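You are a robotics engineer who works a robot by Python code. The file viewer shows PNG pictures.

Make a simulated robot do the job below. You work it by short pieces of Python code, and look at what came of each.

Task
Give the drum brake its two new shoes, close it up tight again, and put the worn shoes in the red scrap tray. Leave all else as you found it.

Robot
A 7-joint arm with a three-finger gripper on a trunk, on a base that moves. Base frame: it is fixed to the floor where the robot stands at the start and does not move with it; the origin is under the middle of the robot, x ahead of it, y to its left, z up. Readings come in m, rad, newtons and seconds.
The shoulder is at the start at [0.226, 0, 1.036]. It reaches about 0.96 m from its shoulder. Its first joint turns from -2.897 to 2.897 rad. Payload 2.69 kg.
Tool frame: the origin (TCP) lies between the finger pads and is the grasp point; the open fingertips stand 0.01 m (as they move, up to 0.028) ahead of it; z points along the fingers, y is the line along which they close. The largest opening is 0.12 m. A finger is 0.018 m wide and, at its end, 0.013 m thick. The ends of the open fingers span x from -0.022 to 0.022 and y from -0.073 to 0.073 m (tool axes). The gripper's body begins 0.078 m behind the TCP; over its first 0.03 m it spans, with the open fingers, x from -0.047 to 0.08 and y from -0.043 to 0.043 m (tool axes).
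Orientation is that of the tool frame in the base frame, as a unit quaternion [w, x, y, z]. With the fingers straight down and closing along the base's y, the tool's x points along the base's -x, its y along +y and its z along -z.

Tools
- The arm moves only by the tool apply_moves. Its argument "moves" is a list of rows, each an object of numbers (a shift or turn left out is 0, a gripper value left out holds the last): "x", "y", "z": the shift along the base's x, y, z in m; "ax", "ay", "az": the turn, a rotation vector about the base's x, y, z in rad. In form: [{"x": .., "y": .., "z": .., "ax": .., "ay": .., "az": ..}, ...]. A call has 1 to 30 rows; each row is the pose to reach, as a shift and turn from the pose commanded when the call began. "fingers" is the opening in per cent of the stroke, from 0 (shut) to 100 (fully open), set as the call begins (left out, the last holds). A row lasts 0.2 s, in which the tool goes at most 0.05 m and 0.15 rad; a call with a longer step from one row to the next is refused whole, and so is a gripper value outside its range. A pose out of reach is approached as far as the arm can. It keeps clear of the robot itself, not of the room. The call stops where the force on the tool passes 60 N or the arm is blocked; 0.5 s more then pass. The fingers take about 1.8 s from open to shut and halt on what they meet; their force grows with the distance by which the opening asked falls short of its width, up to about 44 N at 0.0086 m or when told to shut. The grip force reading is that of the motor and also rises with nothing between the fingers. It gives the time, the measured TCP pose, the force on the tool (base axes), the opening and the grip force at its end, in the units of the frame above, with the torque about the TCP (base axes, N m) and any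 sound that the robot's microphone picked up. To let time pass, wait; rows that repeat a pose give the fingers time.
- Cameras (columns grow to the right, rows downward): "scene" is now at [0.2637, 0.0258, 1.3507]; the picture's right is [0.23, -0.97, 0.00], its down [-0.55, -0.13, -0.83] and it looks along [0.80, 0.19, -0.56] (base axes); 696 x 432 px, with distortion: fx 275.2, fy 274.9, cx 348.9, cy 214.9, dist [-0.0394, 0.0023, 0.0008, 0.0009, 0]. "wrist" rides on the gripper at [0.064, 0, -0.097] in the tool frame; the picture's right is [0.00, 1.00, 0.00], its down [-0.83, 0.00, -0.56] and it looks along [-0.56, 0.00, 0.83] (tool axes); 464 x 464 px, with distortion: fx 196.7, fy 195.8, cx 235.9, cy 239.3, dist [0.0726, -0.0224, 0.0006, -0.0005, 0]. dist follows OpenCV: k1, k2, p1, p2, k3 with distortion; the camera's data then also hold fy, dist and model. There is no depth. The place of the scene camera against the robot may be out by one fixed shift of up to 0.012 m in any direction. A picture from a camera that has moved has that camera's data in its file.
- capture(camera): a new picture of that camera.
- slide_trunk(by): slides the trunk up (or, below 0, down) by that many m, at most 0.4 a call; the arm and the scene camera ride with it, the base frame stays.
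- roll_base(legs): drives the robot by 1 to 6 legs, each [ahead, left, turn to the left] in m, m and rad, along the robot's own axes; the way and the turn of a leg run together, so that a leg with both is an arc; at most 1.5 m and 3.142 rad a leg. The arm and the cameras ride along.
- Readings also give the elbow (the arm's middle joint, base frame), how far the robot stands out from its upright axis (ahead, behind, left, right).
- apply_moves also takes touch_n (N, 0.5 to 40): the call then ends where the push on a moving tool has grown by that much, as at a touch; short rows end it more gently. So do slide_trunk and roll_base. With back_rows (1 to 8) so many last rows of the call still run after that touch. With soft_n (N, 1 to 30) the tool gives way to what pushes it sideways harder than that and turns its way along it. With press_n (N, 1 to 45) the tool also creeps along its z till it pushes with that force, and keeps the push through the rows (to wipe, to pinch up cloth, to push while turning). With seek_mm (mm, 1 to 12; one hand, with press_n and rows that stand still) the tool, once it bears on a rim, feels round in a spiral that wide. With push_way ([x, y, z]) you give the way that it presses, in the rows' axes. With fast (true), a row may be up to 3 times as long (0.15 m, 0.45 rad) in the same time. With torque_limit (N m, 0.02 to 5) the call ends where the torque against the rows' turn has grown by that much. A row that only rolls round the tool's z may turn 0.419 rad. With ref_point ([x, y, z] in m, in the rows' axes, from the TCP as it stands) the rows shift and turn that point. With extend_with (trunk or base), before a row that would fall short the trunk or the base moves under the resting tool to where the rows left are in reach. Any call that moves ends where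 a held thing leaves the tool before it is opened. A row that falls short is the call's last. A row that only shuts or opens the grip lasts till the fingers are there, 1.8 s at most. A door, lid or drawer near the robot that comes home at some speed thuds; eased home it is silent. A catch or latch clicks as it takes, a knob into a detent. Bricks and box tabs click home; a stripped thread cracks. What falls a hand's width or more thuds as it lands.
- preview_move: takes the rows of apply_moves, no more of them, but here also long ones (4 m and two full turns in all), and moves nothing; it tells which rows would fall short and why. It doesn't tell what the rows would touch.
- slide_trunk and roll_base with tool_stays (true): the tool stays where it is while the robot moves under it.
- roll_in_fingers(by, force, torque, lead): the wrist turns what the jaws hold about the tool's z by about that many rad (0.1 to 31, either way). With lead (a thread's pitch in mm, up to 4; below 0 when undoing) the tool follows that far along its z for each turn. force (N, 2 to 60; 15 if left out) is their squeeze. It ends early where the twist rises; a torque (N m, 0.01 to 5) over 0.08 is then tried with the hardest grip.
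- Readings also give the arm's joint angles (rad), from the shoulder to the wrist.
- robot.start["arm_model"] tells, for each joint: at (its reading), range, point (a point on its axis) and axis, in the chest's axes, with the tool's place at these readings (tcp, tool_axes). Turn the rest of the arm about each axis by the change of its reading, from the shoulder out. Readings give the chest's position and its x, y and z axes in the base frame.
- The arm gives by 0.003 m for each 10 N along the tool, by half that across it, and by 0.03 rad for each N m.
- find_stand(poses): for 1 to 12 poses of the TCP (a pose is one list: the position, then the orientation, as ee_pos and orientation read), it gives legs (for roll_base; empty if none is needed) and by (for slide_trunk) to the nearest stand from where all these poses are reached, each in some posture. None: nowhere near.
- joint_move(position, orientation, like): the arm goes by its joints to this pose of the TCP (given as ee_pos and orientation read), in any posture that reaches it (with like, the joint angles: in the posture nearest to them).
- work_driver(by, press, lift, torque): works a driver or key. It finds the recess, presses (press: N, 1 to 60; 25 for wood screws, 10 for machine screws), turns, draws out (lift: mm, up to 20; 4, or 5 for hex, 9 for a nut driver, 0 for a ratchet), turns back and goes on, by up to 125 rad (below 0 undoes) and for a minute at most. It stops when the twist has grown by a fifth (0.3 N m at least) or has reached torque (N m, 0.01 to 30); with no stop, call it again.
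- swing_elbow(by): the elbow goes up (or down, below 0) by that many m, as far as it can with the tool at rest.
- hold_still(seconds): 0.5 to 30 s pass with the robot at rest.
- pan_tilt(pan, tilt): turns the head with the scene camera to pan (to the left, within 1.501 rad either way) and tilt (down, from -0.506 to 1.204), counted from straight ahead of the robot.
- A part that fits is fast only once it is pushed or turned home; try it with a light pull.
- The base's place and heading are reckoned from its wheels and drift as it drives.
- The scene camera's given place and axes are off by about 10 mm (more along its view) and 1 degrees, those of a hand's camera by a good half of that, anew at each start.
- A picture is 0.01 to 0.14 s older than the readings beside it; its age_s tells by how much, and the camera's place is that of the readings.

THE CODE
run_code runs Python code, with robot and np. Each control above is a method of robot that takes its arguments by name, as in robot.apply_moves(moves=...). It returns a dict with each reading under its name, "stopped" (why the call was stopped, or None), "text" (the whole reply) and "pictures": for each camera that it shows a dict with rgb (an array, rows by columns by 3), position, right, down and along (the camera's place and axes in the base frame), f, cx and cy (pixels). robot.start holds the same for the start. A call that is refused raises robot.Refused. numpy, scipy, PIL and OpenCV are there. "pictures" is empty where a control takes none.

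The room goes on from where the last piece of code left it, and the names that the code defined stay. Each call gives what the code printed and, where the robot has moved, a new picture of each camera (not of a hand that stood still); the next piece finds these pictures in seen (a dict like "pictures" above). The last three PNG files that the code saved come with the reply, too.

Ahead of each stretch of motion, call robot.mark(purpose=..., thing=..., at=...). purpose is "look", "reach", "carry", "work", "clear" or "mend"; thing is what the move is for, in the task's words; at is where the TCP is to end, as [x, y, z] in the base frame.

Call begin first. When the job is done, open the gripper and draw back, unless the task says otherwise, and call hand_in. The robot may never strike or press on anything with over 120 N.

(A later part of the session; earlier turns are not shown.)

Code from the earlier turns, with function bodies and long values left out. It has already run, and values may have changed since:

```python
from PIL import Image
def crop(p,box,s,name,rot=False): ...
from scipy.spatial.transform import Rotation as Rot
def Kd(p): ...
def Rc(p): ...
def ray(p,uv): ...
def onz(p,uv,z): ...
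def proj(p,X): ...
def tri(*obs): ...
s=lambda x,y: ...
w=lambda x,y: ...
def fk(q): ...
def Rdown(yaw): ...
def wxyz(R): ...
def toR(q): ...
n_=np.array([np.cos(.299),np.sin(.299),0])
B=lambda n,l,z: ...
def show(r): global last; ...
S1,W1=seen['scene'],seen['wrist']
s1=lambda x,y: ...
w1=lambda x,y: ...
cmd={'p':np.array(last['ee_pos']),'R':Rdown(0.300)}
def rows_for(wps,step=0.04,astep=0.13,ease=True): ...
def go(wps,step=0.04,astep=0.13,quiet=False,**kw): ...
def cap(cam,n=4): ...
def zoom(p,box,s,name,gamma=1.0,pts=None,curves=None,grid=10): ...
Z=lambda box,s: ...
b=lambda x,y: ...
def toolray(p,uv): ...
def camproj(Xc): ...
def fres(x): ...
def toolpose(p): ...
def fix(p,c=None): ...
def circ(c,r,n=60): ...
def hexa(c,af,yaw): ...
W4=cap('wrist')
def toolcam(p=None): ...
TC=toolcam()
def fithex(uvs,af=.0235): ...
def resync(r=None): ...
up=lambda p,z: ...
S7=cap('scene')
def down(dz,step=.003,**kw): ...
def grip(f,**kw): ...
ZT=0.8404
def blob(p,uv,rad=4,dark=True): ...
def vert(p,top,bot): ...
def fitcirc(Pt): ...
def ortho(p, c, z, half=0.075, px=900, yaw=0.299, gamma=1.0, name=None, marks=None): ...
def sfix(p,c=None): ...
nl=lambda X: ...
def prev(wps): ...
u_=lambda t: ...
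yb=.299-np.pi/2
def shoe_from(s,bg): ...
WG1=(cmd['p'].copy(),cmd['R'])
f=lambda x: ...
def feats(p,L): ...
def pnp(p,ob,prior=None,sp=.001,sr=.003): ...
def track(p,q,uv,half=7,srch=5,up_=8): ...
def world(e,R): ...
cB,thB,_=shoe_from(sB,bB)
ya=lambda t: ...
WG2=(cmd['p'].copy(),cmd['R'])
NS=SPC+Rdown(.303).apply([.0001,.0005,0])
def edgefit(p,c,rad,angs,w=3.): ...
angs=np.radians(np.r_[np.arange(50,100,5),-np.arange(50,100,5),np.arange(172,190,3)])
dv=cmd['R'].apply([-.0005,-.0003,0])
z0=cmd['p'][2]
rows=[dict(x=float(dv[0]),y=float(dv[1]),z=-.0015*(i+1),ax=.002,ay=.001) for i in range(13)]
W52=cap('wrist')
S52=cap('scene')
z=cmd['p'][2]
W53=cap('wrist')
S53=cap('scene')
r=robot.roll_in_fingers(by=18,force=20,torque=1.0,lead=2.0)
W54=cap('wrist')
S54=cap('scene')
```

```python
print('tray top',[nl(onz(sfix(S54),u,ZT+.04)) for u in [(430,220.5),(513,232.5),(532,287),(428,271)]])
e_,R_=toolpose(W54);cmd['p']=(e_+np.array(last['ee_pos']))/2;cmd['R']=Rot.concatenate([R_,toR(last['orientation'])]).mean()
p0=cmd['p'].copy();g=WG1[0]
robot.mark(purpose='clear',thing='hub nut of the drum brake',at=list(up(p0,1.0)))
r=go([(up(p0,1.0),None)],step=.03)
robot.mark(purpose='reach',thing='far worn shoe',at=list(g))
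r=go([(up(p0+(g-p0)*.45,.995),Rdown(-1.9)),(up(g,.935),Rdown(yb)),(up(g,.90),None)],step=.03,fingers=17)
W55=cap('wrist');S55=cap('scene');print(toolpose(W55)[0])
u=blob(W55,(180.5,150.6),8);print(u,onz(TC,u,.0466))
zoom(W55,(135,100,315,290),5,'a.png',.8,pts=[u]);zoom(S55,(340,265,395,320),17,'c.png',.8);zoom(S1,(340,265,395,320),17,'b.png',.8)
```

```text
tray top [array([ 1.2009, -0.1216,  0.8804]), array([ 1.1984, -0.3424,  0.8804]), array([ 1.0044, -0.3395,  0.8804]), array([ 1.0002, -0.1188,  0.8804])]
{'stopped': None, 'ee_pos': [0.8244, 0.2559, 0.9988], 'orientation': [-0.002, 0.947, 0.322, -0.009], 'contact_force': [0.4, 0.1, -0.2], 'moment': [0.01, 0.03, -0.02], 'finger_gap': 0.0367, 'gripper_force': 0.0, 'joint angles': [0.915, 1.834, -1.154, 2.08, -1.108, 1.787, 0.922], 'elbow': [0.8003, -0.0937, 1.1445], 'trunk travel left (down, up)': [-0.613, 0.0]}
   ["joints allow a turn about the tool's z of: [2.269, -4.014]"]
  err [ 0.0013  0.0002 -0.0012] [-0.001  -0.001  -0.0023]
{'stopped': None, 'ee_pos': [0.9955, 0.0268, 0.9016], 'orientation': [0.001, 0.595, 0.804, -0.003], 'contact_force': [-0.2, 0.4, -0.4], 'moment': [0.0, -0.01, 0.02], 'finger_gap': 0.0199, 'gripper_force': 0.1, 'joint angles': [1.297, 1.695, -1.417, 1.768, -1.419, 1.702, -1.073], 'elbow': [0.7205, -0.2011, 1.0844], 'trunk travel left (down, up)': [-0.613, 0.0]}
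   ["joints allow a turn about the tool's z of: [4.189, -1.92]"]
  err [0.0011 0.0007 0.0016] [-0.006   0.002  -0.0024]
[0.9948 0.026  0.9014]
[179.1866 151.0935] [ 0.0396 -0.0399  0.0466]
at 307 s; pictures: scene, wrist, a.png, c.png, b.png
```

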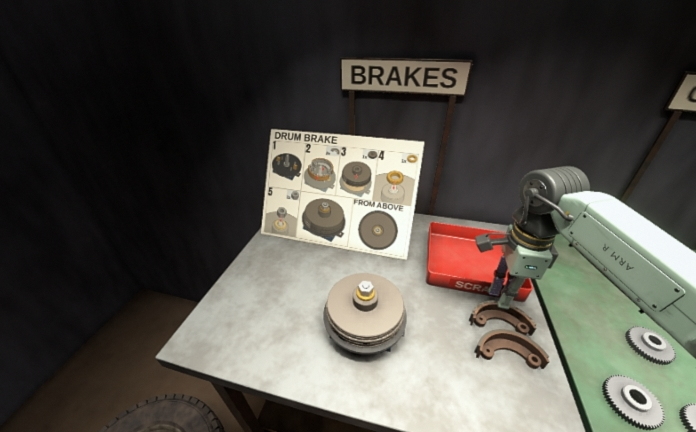

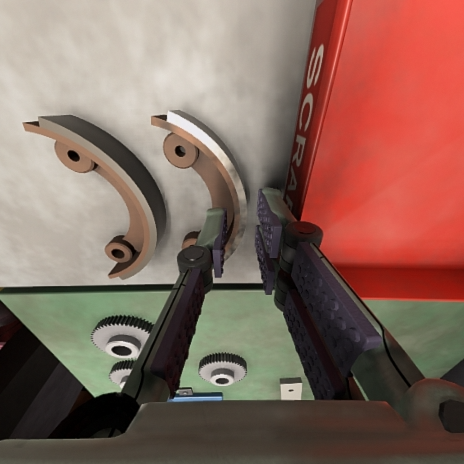

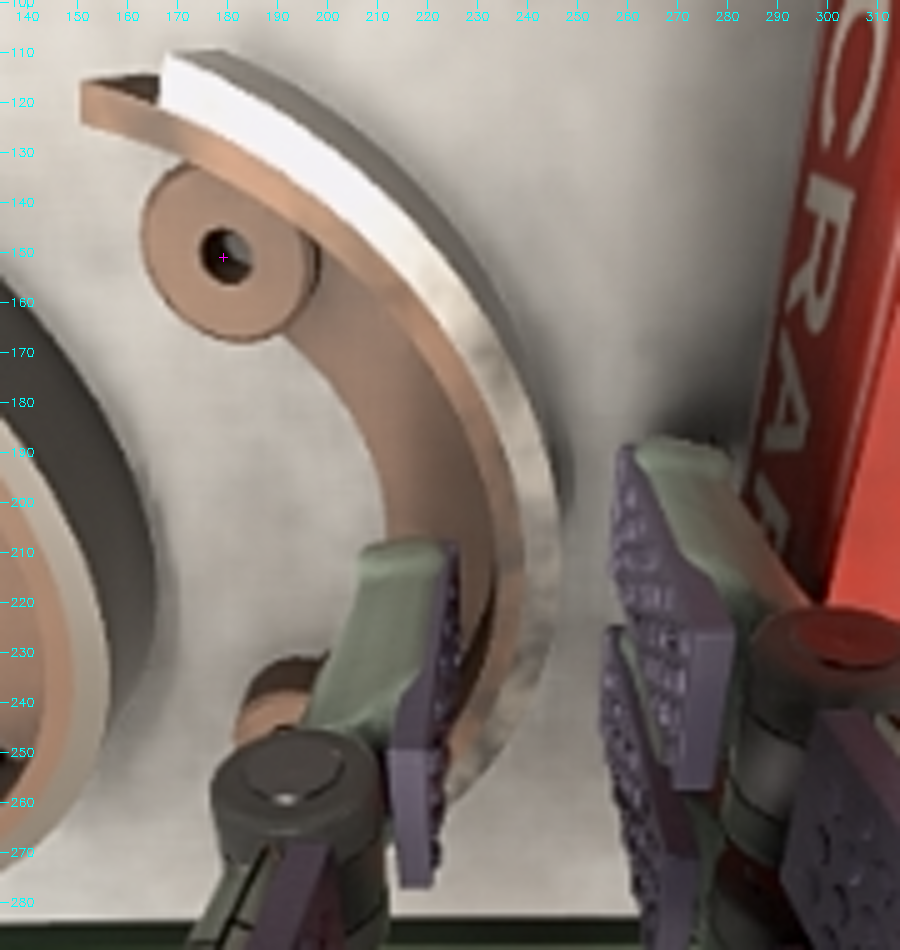

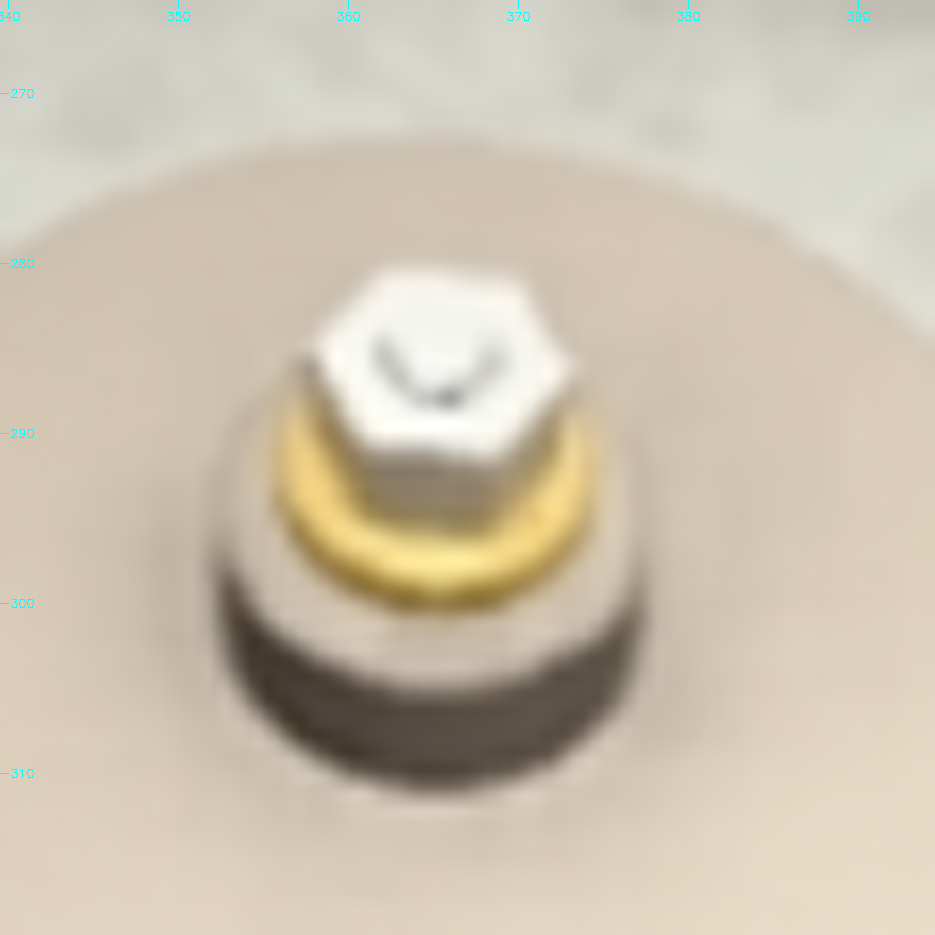

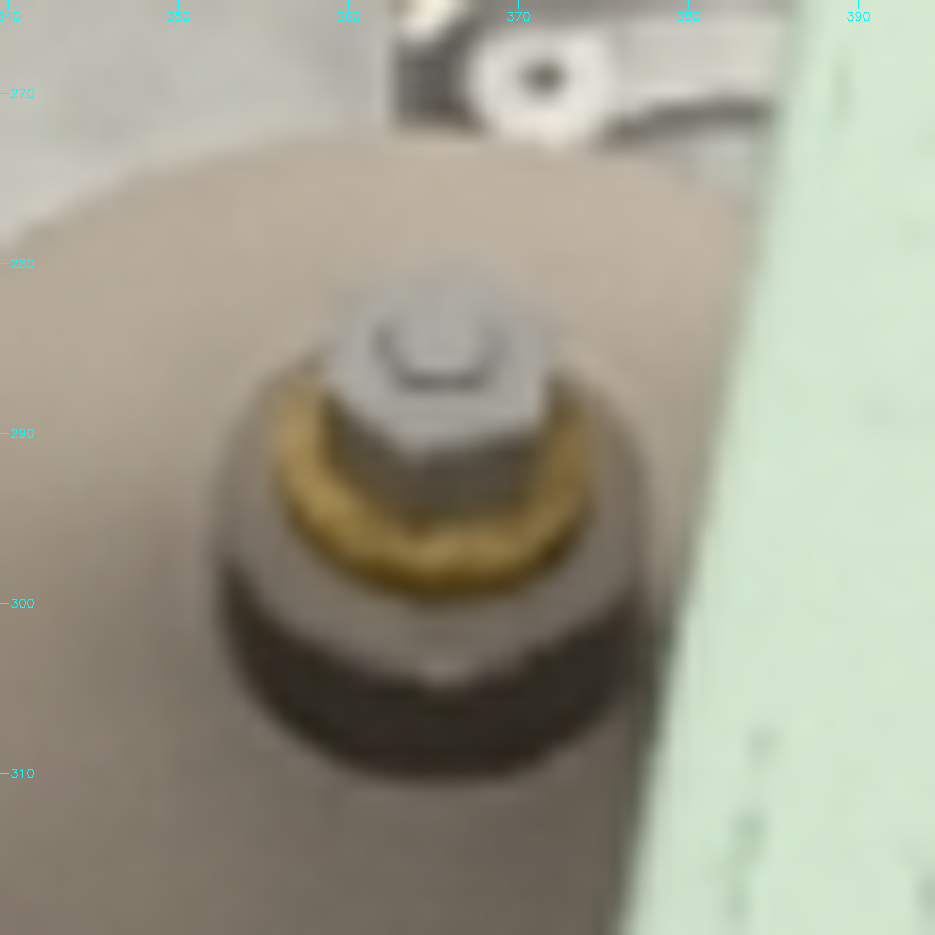

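```python
cmd['p']=cmd['p']+[.0007,.0003,.0012]
pg=cmd['p']-.001*n_;Rg=Rot.from_rotvec([.003,-.001,.002])*cmd['R']
r=go([(up(pg,.894),Rg),(up(pg,.8805),None)],step=.005,touch_n=3)
assert r['stopped'] is None
r=grip(0);assert .008<r['finger_gap']<.011
T1=B(1.135,-.232,0)
wps=[(up(pg,.945),None),(up(T1,.945),None),(up(T1,.893),None)]
pv=robot.preview_move(moves=rows_for(wps,.03)[0])['text'];print(pv);assert 'every row' in pv
robot.mark(purpose='carry',thing='far worn shoe',at=list(up(T1,.883)))
r=go(wps,step=.03)
r=down(.016,step=.002,touch_n=3)
```

```text
{'stopped': None, 'ee_pos': [0.9935, 0.0262, 0.8799], 'orientation': [0.002, 0.596, 0.803, 0.002], 'contact_force': [-0.2, -0.8, 0.5], 'moment': [0.01, -0.03, -0.02], 'finger_gap': 0.0199, 'gripper_force': 0.0, 'joint angles': [1.309, 1.665, -1.449, 1.792, -1.454, 1.665, -1.068], 'elbow': [0.7171, -0.2062, 1.0756], 'trunk travel left (down, up)': [-0.613, 0.0]}
   ["joints allow a turn about the tool's z of: [4.189, -1.92]"]
  err [-0.0007  0.0001 -0.0006] [-0.0021 -0.0046 -0.0072]
{'stopped': None, 'ee_pos': [0.9935, 0.0262, 0.8798], 'orientation': [0.002, 0.596, 0.803, 0.002], 'contact_force': [-0.4, -0.4, -0.2], 'moment': [0.01, -0.01, -0.02], 'finger_gap': 0.0098, 'gripper_force': 40.4, 'joint angles': [1.309, 1.665, -1.449, 1.792, -1.454, 1.665, -1.068], 'elbow': [0.7188, -0.2057, 1.0741], 'trunk travel left (down, up)': [-0.613, 0.0]}
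   ['mean force: [0.03, -0.06, 0.19]', "joints allow a turn about the tool's z of: [4.189, -1.92]"]
every row is in reach
{'stopped': None, 'ee_pos': [1.1528, 0.1136, 0.8921], 'orientation': [0.001, 0.596, 0.803, 0.002], 'contact_force': [-0.3, -0.2, -1.0], 'moment': [0.02, -0.01, 0.02], 'finger_gap': 0.0098, 'gripper_force': 43.5, 'joint angles': [0.768, 1.702, -1.522, 1.026, -1.484, 1.676, -1.297], 'elbow': [0.8308, -0.0502, 1.0852], 'trunk travel left (down, up)': [-0.613, 0.0]}
   ["joints allow a turn about the tool's z of: [4.363, -1.571]"]
  err [-0.0002  0.001  -0.0009] [-0.001  -0.003  -0.0072]
{'stopped': "stopped in row 7: the force on the tool changed by as much as was asked; the commanded pose now lies on the row's line, as far along as the tool got", 'ee_pos': [1.1539, 0.1146, 0.8831], 'orientation': [0.002, 0.596, 0.803, 0.002], 'contact_force': [0.2, 0.2, 0.8], 'moment': [-0.07, -0.01, 0.01], 'finger_gap': 0.0098, 'gripper_force': 44.1, 'joint angles': [0.768, 1.689, -1.529, 1.028, -1.491, 1.665, -1.297], 'elbow': [0.8321, -0.053, 1.0786], 'trunk travel left (down, up)': [-0.614, -0.001]}
   ["joints allow a turn about the tool's z of: [4.363, -1.571]", "stopped in row 7: the force on the tool changed by as much as was asked; the commanded pose now lies on the row's line, as far along as the tool got"]
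at 314 s; pictures: scene, wrist
```

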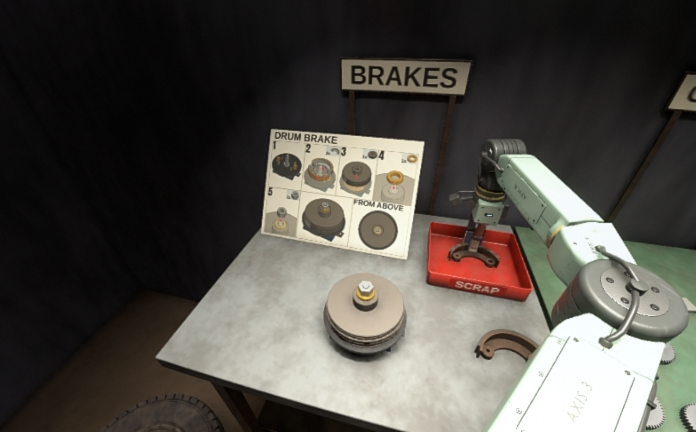

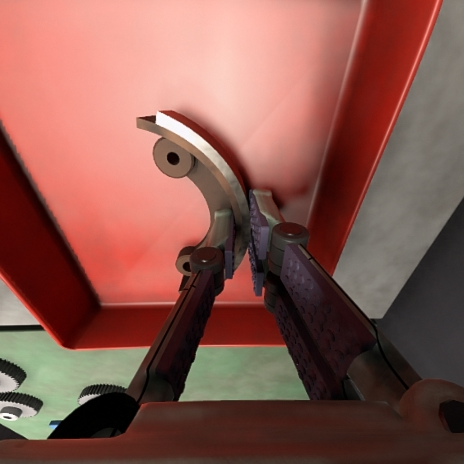

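```python
robot.mark(purpose='clear',thing='far worn shoe',at=list(up(T1,.935)))
grip(17)
g2=WG2[0]+.0018*u_(thB);g2[2]=.8805
robot.mark(purpose='reach',thing='near worn shoe',at=list(g2))
r=go([(up(T1,.94),None),(up(g2,.94),Rot.from_euler('z',thB-.299+.004)*cmd['R']),(up(g2,.90),None)],step=.032)
W56=cap('wrist');print(toolpose(W56)[0])
u=blob(W56,(180.5,150.6),8);h56=onz(TC,u,.0466);print(u,h56)
zoom(W56,(135,100,315,290),5,'a.png',.8,pts=[u])
```

```text
{'stopped': None, 'ee_pos': [1.1539, 0.1146, 0.8831], 'orientation': [0.002, 0.596, 0.803, 0.002], 'contact_force': [0.1, 0.4, 0.1], 'moment': [0.03, -0.03, 0.01], 'finger_gap': 0.0206, 'gripper_force': 0.1, 'joint angles': [0.768, 1.689, -1.531, 1.028, -1.491, 1.665, -1.297], 'elbow': [0.8321, -0.053, 1.0786], 'trunk travel left (down, up)': [-0.614, -0.001]}
   ['mean force: [-0.05, 0.31, 0.22]', "joints allow a turn about the tool's z of: [4.363, -1.571]"]
{'stopped': None, 'ee_pos': [0.9308, 0.0045, 0.9], 'orientation': [0.0, 0.585, 0.811, 0.001], 'contact_force': [0.2, -1.0, -0.3], 'moment': [0.0, 0.01, -0.01], 'finger_gap': 0.0206, 'gripper_force': 0.0, 'joint angles': [1.492, 1.744, -1.421, 1.991, -1.351, 1.632, -1.068], 'elbow': [0.6605, -0.2368, 1.1049], 'trunk travel left (down, up)': [-0.614, -0.001]}
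   ["joints allow a turn about the tool's z of: [2.269, -1.92]"]
  err [0.0004 0.0023 0.    ] [-0.0014 -0.0002 -0.0062]
[0.9312 0.0016 0.8999]
[179.8503 152.0042] [ 0.039  -0.0395  0.0466]
at 317 s; pictures: scene, wrist, a.png
```

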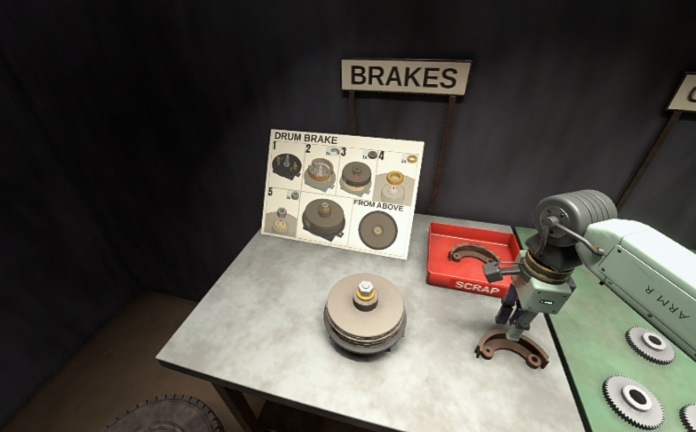

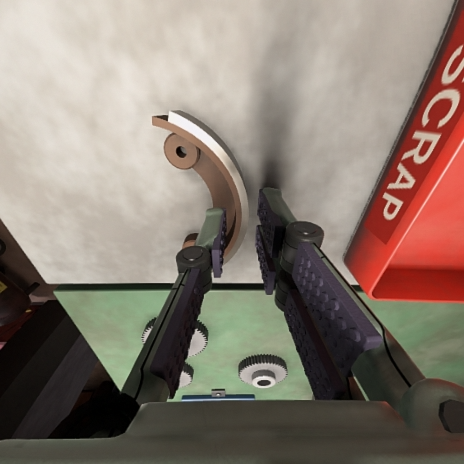

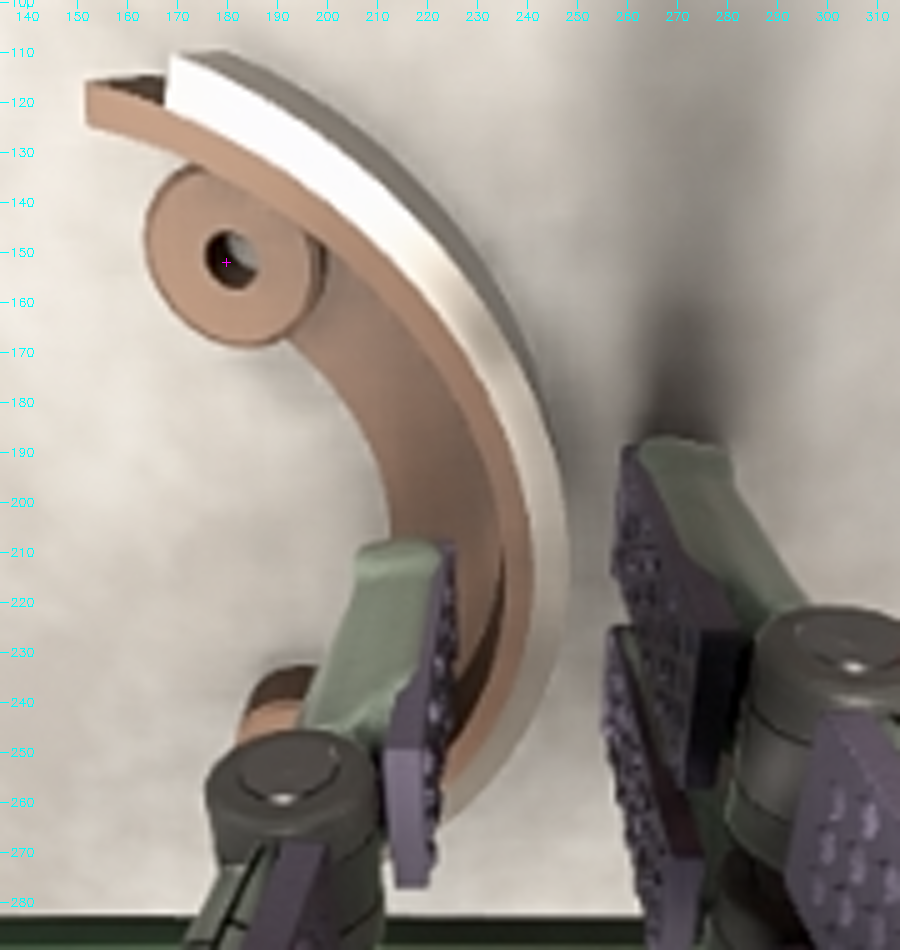

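```python
r=down(.0195,step=.005,touch_n=3);assert r['stopped'] is None
r=grip(0);assert .008<r['finger_gap']<.011
T2=B(1.073,-.232,0);pg=cmd['p'].copy()
robot.mark(purpose='carry',thing='near worn shoe',at=list(up(T2,.883)))
r=go([(up(pg,.945),None),(up(T2,.945),None),(up(T2,.892),None)],step=.03)
r=down(.014,step=.002,touch_n=3)
```

```text
{'stopped': None, 'ee_pos': [0.9298, 0.0022, 0.8793], 'orientation': [0.0, 0.585, 0.811, 0.001], 'contact_force': [-0.5, 0.0, -0.2], 'moment': [0.01, 0.03, 0.0], 'finger_gap': 0.0206, 'gripper_force': 0.1, 'joint angles': [1.496, 1.721, -1.457, 2.007, -1.386, 1.606, -1.063], 'elbow': [0.6612, -0.2391, 1.0927], 'trunk travel left (down, up)': [-0.614, -0.001]}
   ["joints allow a turn about the tool's z of: [2.793, -1.92]"]
{'stopped': None, 'ee_pos': [0.93, 0.003, 0.8803], 'orientation': [0.0, 0.585, 0.811, 0.001], 'contact_force': [0.6, -0.3, 1.1], 'moment': [0.0, 0.01, -0.01], 'finger_gap': 0.0097, 'gripper_force': 41.1, 'joint angles': [1.496, 1.721, -1.456, 2.007, -1.384, 1.607, -1.063], 'elbow': [0.6604, -0.2378, 1.0963], 'trunk travel left (down, up)': [-0.614, -0.001]}
   ['mean force: [0.02, -0.06, -0.4]', "joints allow a turn about the tool's z of: [2.793, -1.92]"]
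{'stopped': None, 'ee_pos': [1.0931, 0.0946, 0.8913], 'orientation': [0.0, 0.585, 0.811, 0.002], 'contact_force': [0.3, -0.3, -1.4], 'moment': [-0.05, -0.03, -0.01], 'finger_gap': 0.0097, 'gripper_force': 43.8, 'joint angles': [0.969, 1.742, -1.545, 1.368, -1.407, 1.628, -1.182], 'elbow': [0.7991, -0.1123, 1.1018], 'trunk travel left (down, up)': [-0.614, -0.001]}
   ["joints allow a turn about the tool's z of: [4.363, -1.745]"]
  err [-0.0006  0.0002 -0.0007] [ 0.0002 -0.0014 -0.0062]
{'stopped': "stopped in row 6: the force on the tool changed by as much as was asked; the commanded pose now lies on the row's line, as far along as the tool got", 'ee_pos': [1.0939, 0.0948, 0.8845], 'orientation': [0.0, 0.585, 0.811, 0.001], 'contact_force': [0.8, -0.4, -1.0], 'moment': [0.01, -0.02, -0.05], 'finger_gap': 0.0097, 'gripper_force': 44.2, 'joint angles': [0.97, 1.735, -1.552, 1.372, -1.412, 1.62, -1.18], 'elbow': [0.7992, -0.1134, 1.0926], 'trunk travel left (down, up)': [-0.614, -0.001]}
   ["joints allow a turn about the tool's z of: [4.363, -1.745]", "stopped in row 6: the force on the tool changed by as much as was asked; the commanded pose now lies on the row's line, as far along as the tool got"]
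at 324 s; pictures: scene, wrist
```

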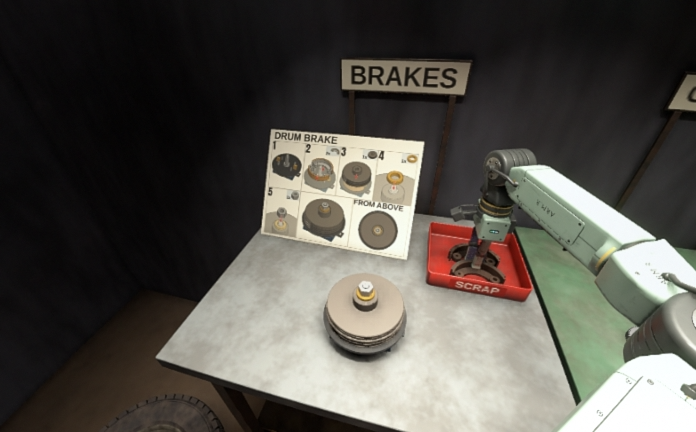

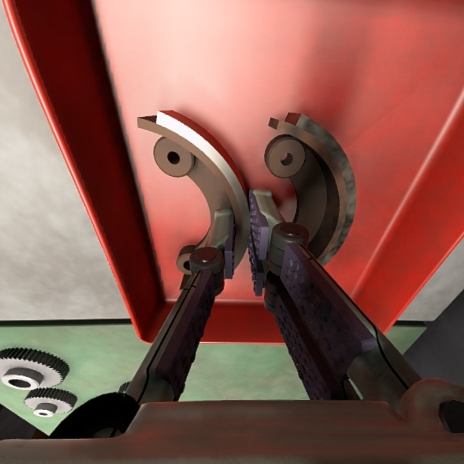

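```python
END=B(.86,-.23,1.08)
robot.mark(purpose='clear',thing='near worn shoe',at=list(END))
grip(16)
r=go([(up(T2,.935),None)],step=.03)
r=go([(B(1.03,-.232,.99),None),(END,None)],step=.035,fingers=100)
S57=cap('scene')
zoom(S57,(300,205,560,375),4.5,'a.png',.9,grid=0)
d=np.abs(S57['rgbf']-S7['rgbf']).mean(2);Image.fromarray(np.clip(d*3,0,255).astype(np.uint8)).resize((1044,648)).save('c.png')
```

```text
{'stopped': None, 'ee_pos': [1.0939, 0.0948, 0.8845], 'orientation': [0.0, 0.585, 0.811, 0.001], 'contact_force': [-1.1, -0.1, 0.1], 'moment': [-0.02, -0.02, 0.03], 'finger_gap': 0.0188, 'gripper_force': 0.1, 'joint angles': [0.97, 1.735, -1.552, 1.372, -1.414, 1.62, -1.18], 'elbow': [0.7992, -0.1134, 1.0926], 'trunk travel left (down, up)': [-0.614, -0.001]}
   ['mean force: [-0.05, -0.09, -0.13]', "joints allow a turn about the tool's z of: [4.363, -1.745]"]
{'stopped': None, 'ee_pos': [1.0928, 0.0945, 0.9346], 'orientation': [-0.001, 0.585, 0.811, 0.002], 'contact_force': [0.2, -0.1, -0.8], 'moment': [0.01, 0.0, -0.01], 'finger_gap': 0.0188, 'gripper_force': 0.1, 'joint angles': [0.958, 1.799, -1.503, 1.326, -1.363, 1.686, -1.199], 'elbow': [0.7987, -0.1068, 1.1199], 'trunk travel left (down, up)': [-0.614, -0.001]}
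   ["joints allow a turn about the tool's z of: [4.363, -1.745]"]
  err [-0.0009  0.0001 -0.0004] [ 0.0014  0.0002 -0.0062]
{'stopped': None, 'ee_pos': [0.8909, 0.0351, 1.0788], 'orientation': [0.001, 0.584, 0.812, 0.003], 'contact_force': [0.1, 0.4, 0.4], 'moment': [0.0, 0.0, -0.01], 'finger_gap': 0.1197, 'gripper_force': 0.2, 'joint angles': [1.471, 1.958, -1.079, 1.874, -1.03, 1.873, -1.0], 'elbow': [0.6559, -0.21, 1.1873], 'trunk travel left (down, up)': [-0.614, -0.001]}
   ["joints allow a turn about the tool's z of: [0.0, -2.094]"]
  err [ 0.0013  0.0016 -0.0012] [ 0.0007 -0.0042 -0.0035]
at 328 s; pictures: scene, wrist, a.png, c.png
```

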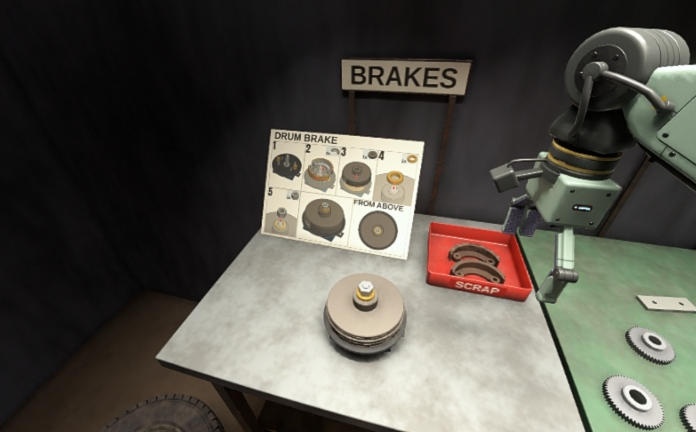

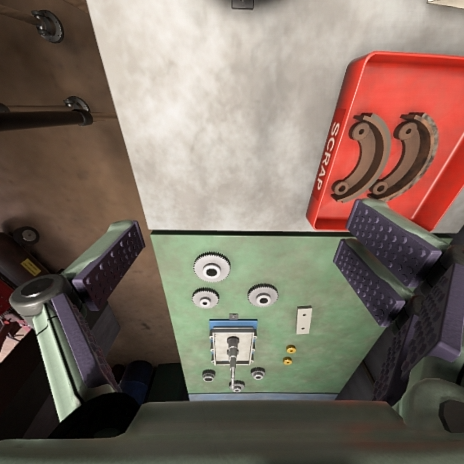

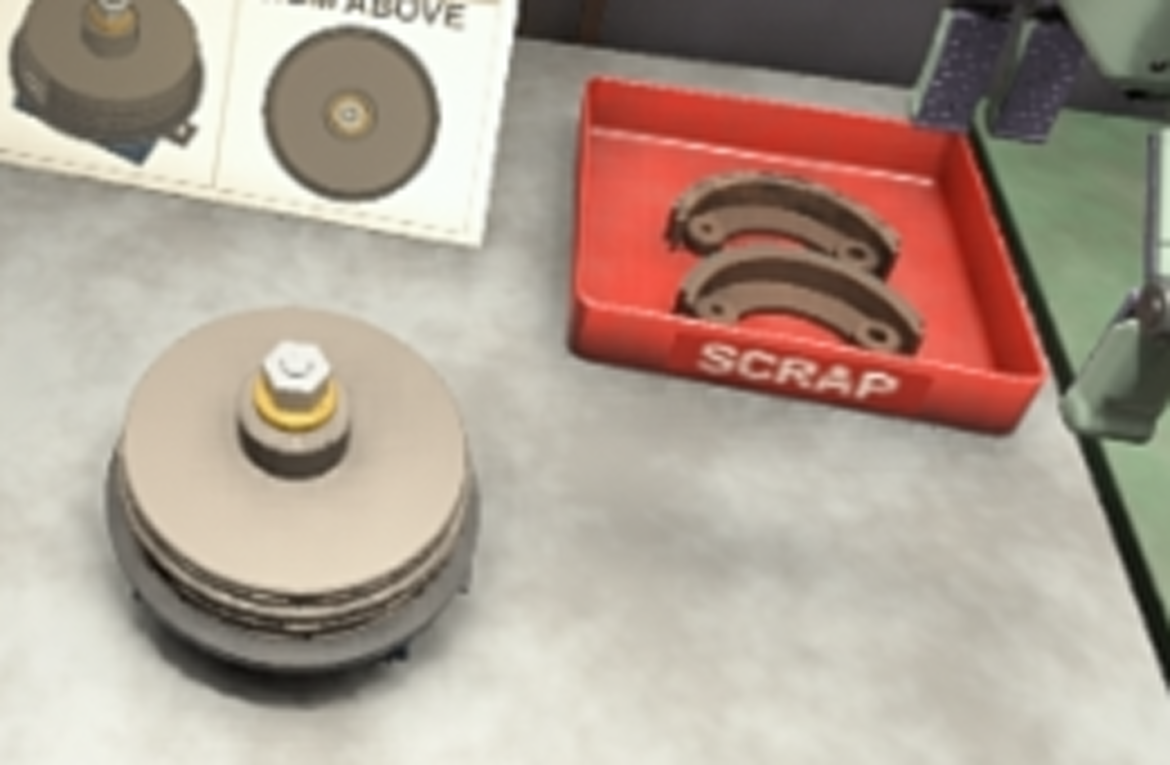

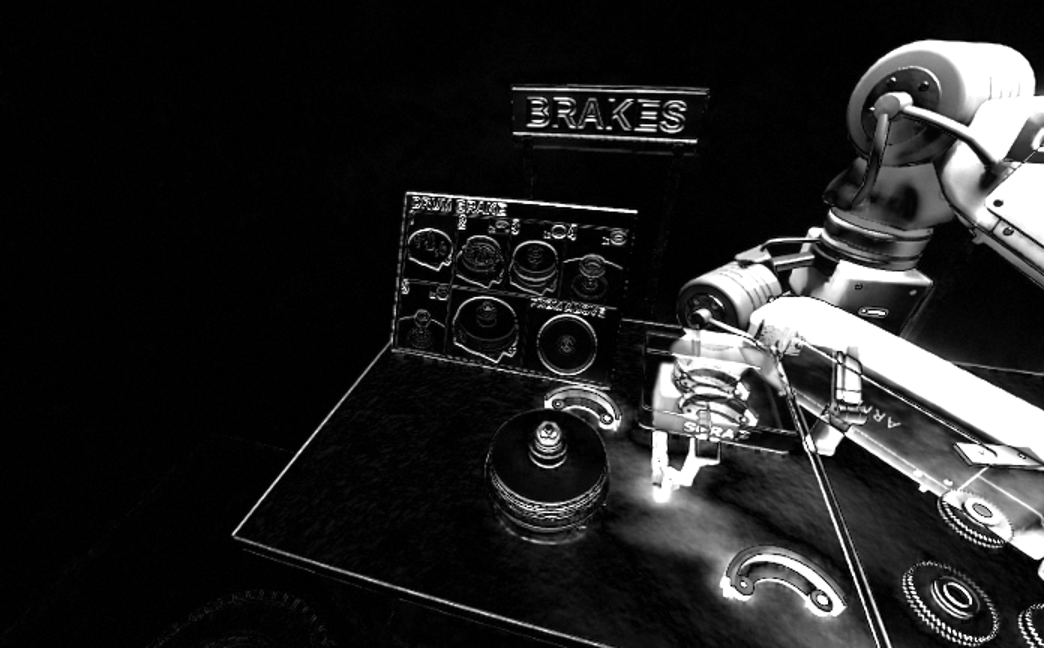

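Request:
hand_in()

```text
Handed in.
```

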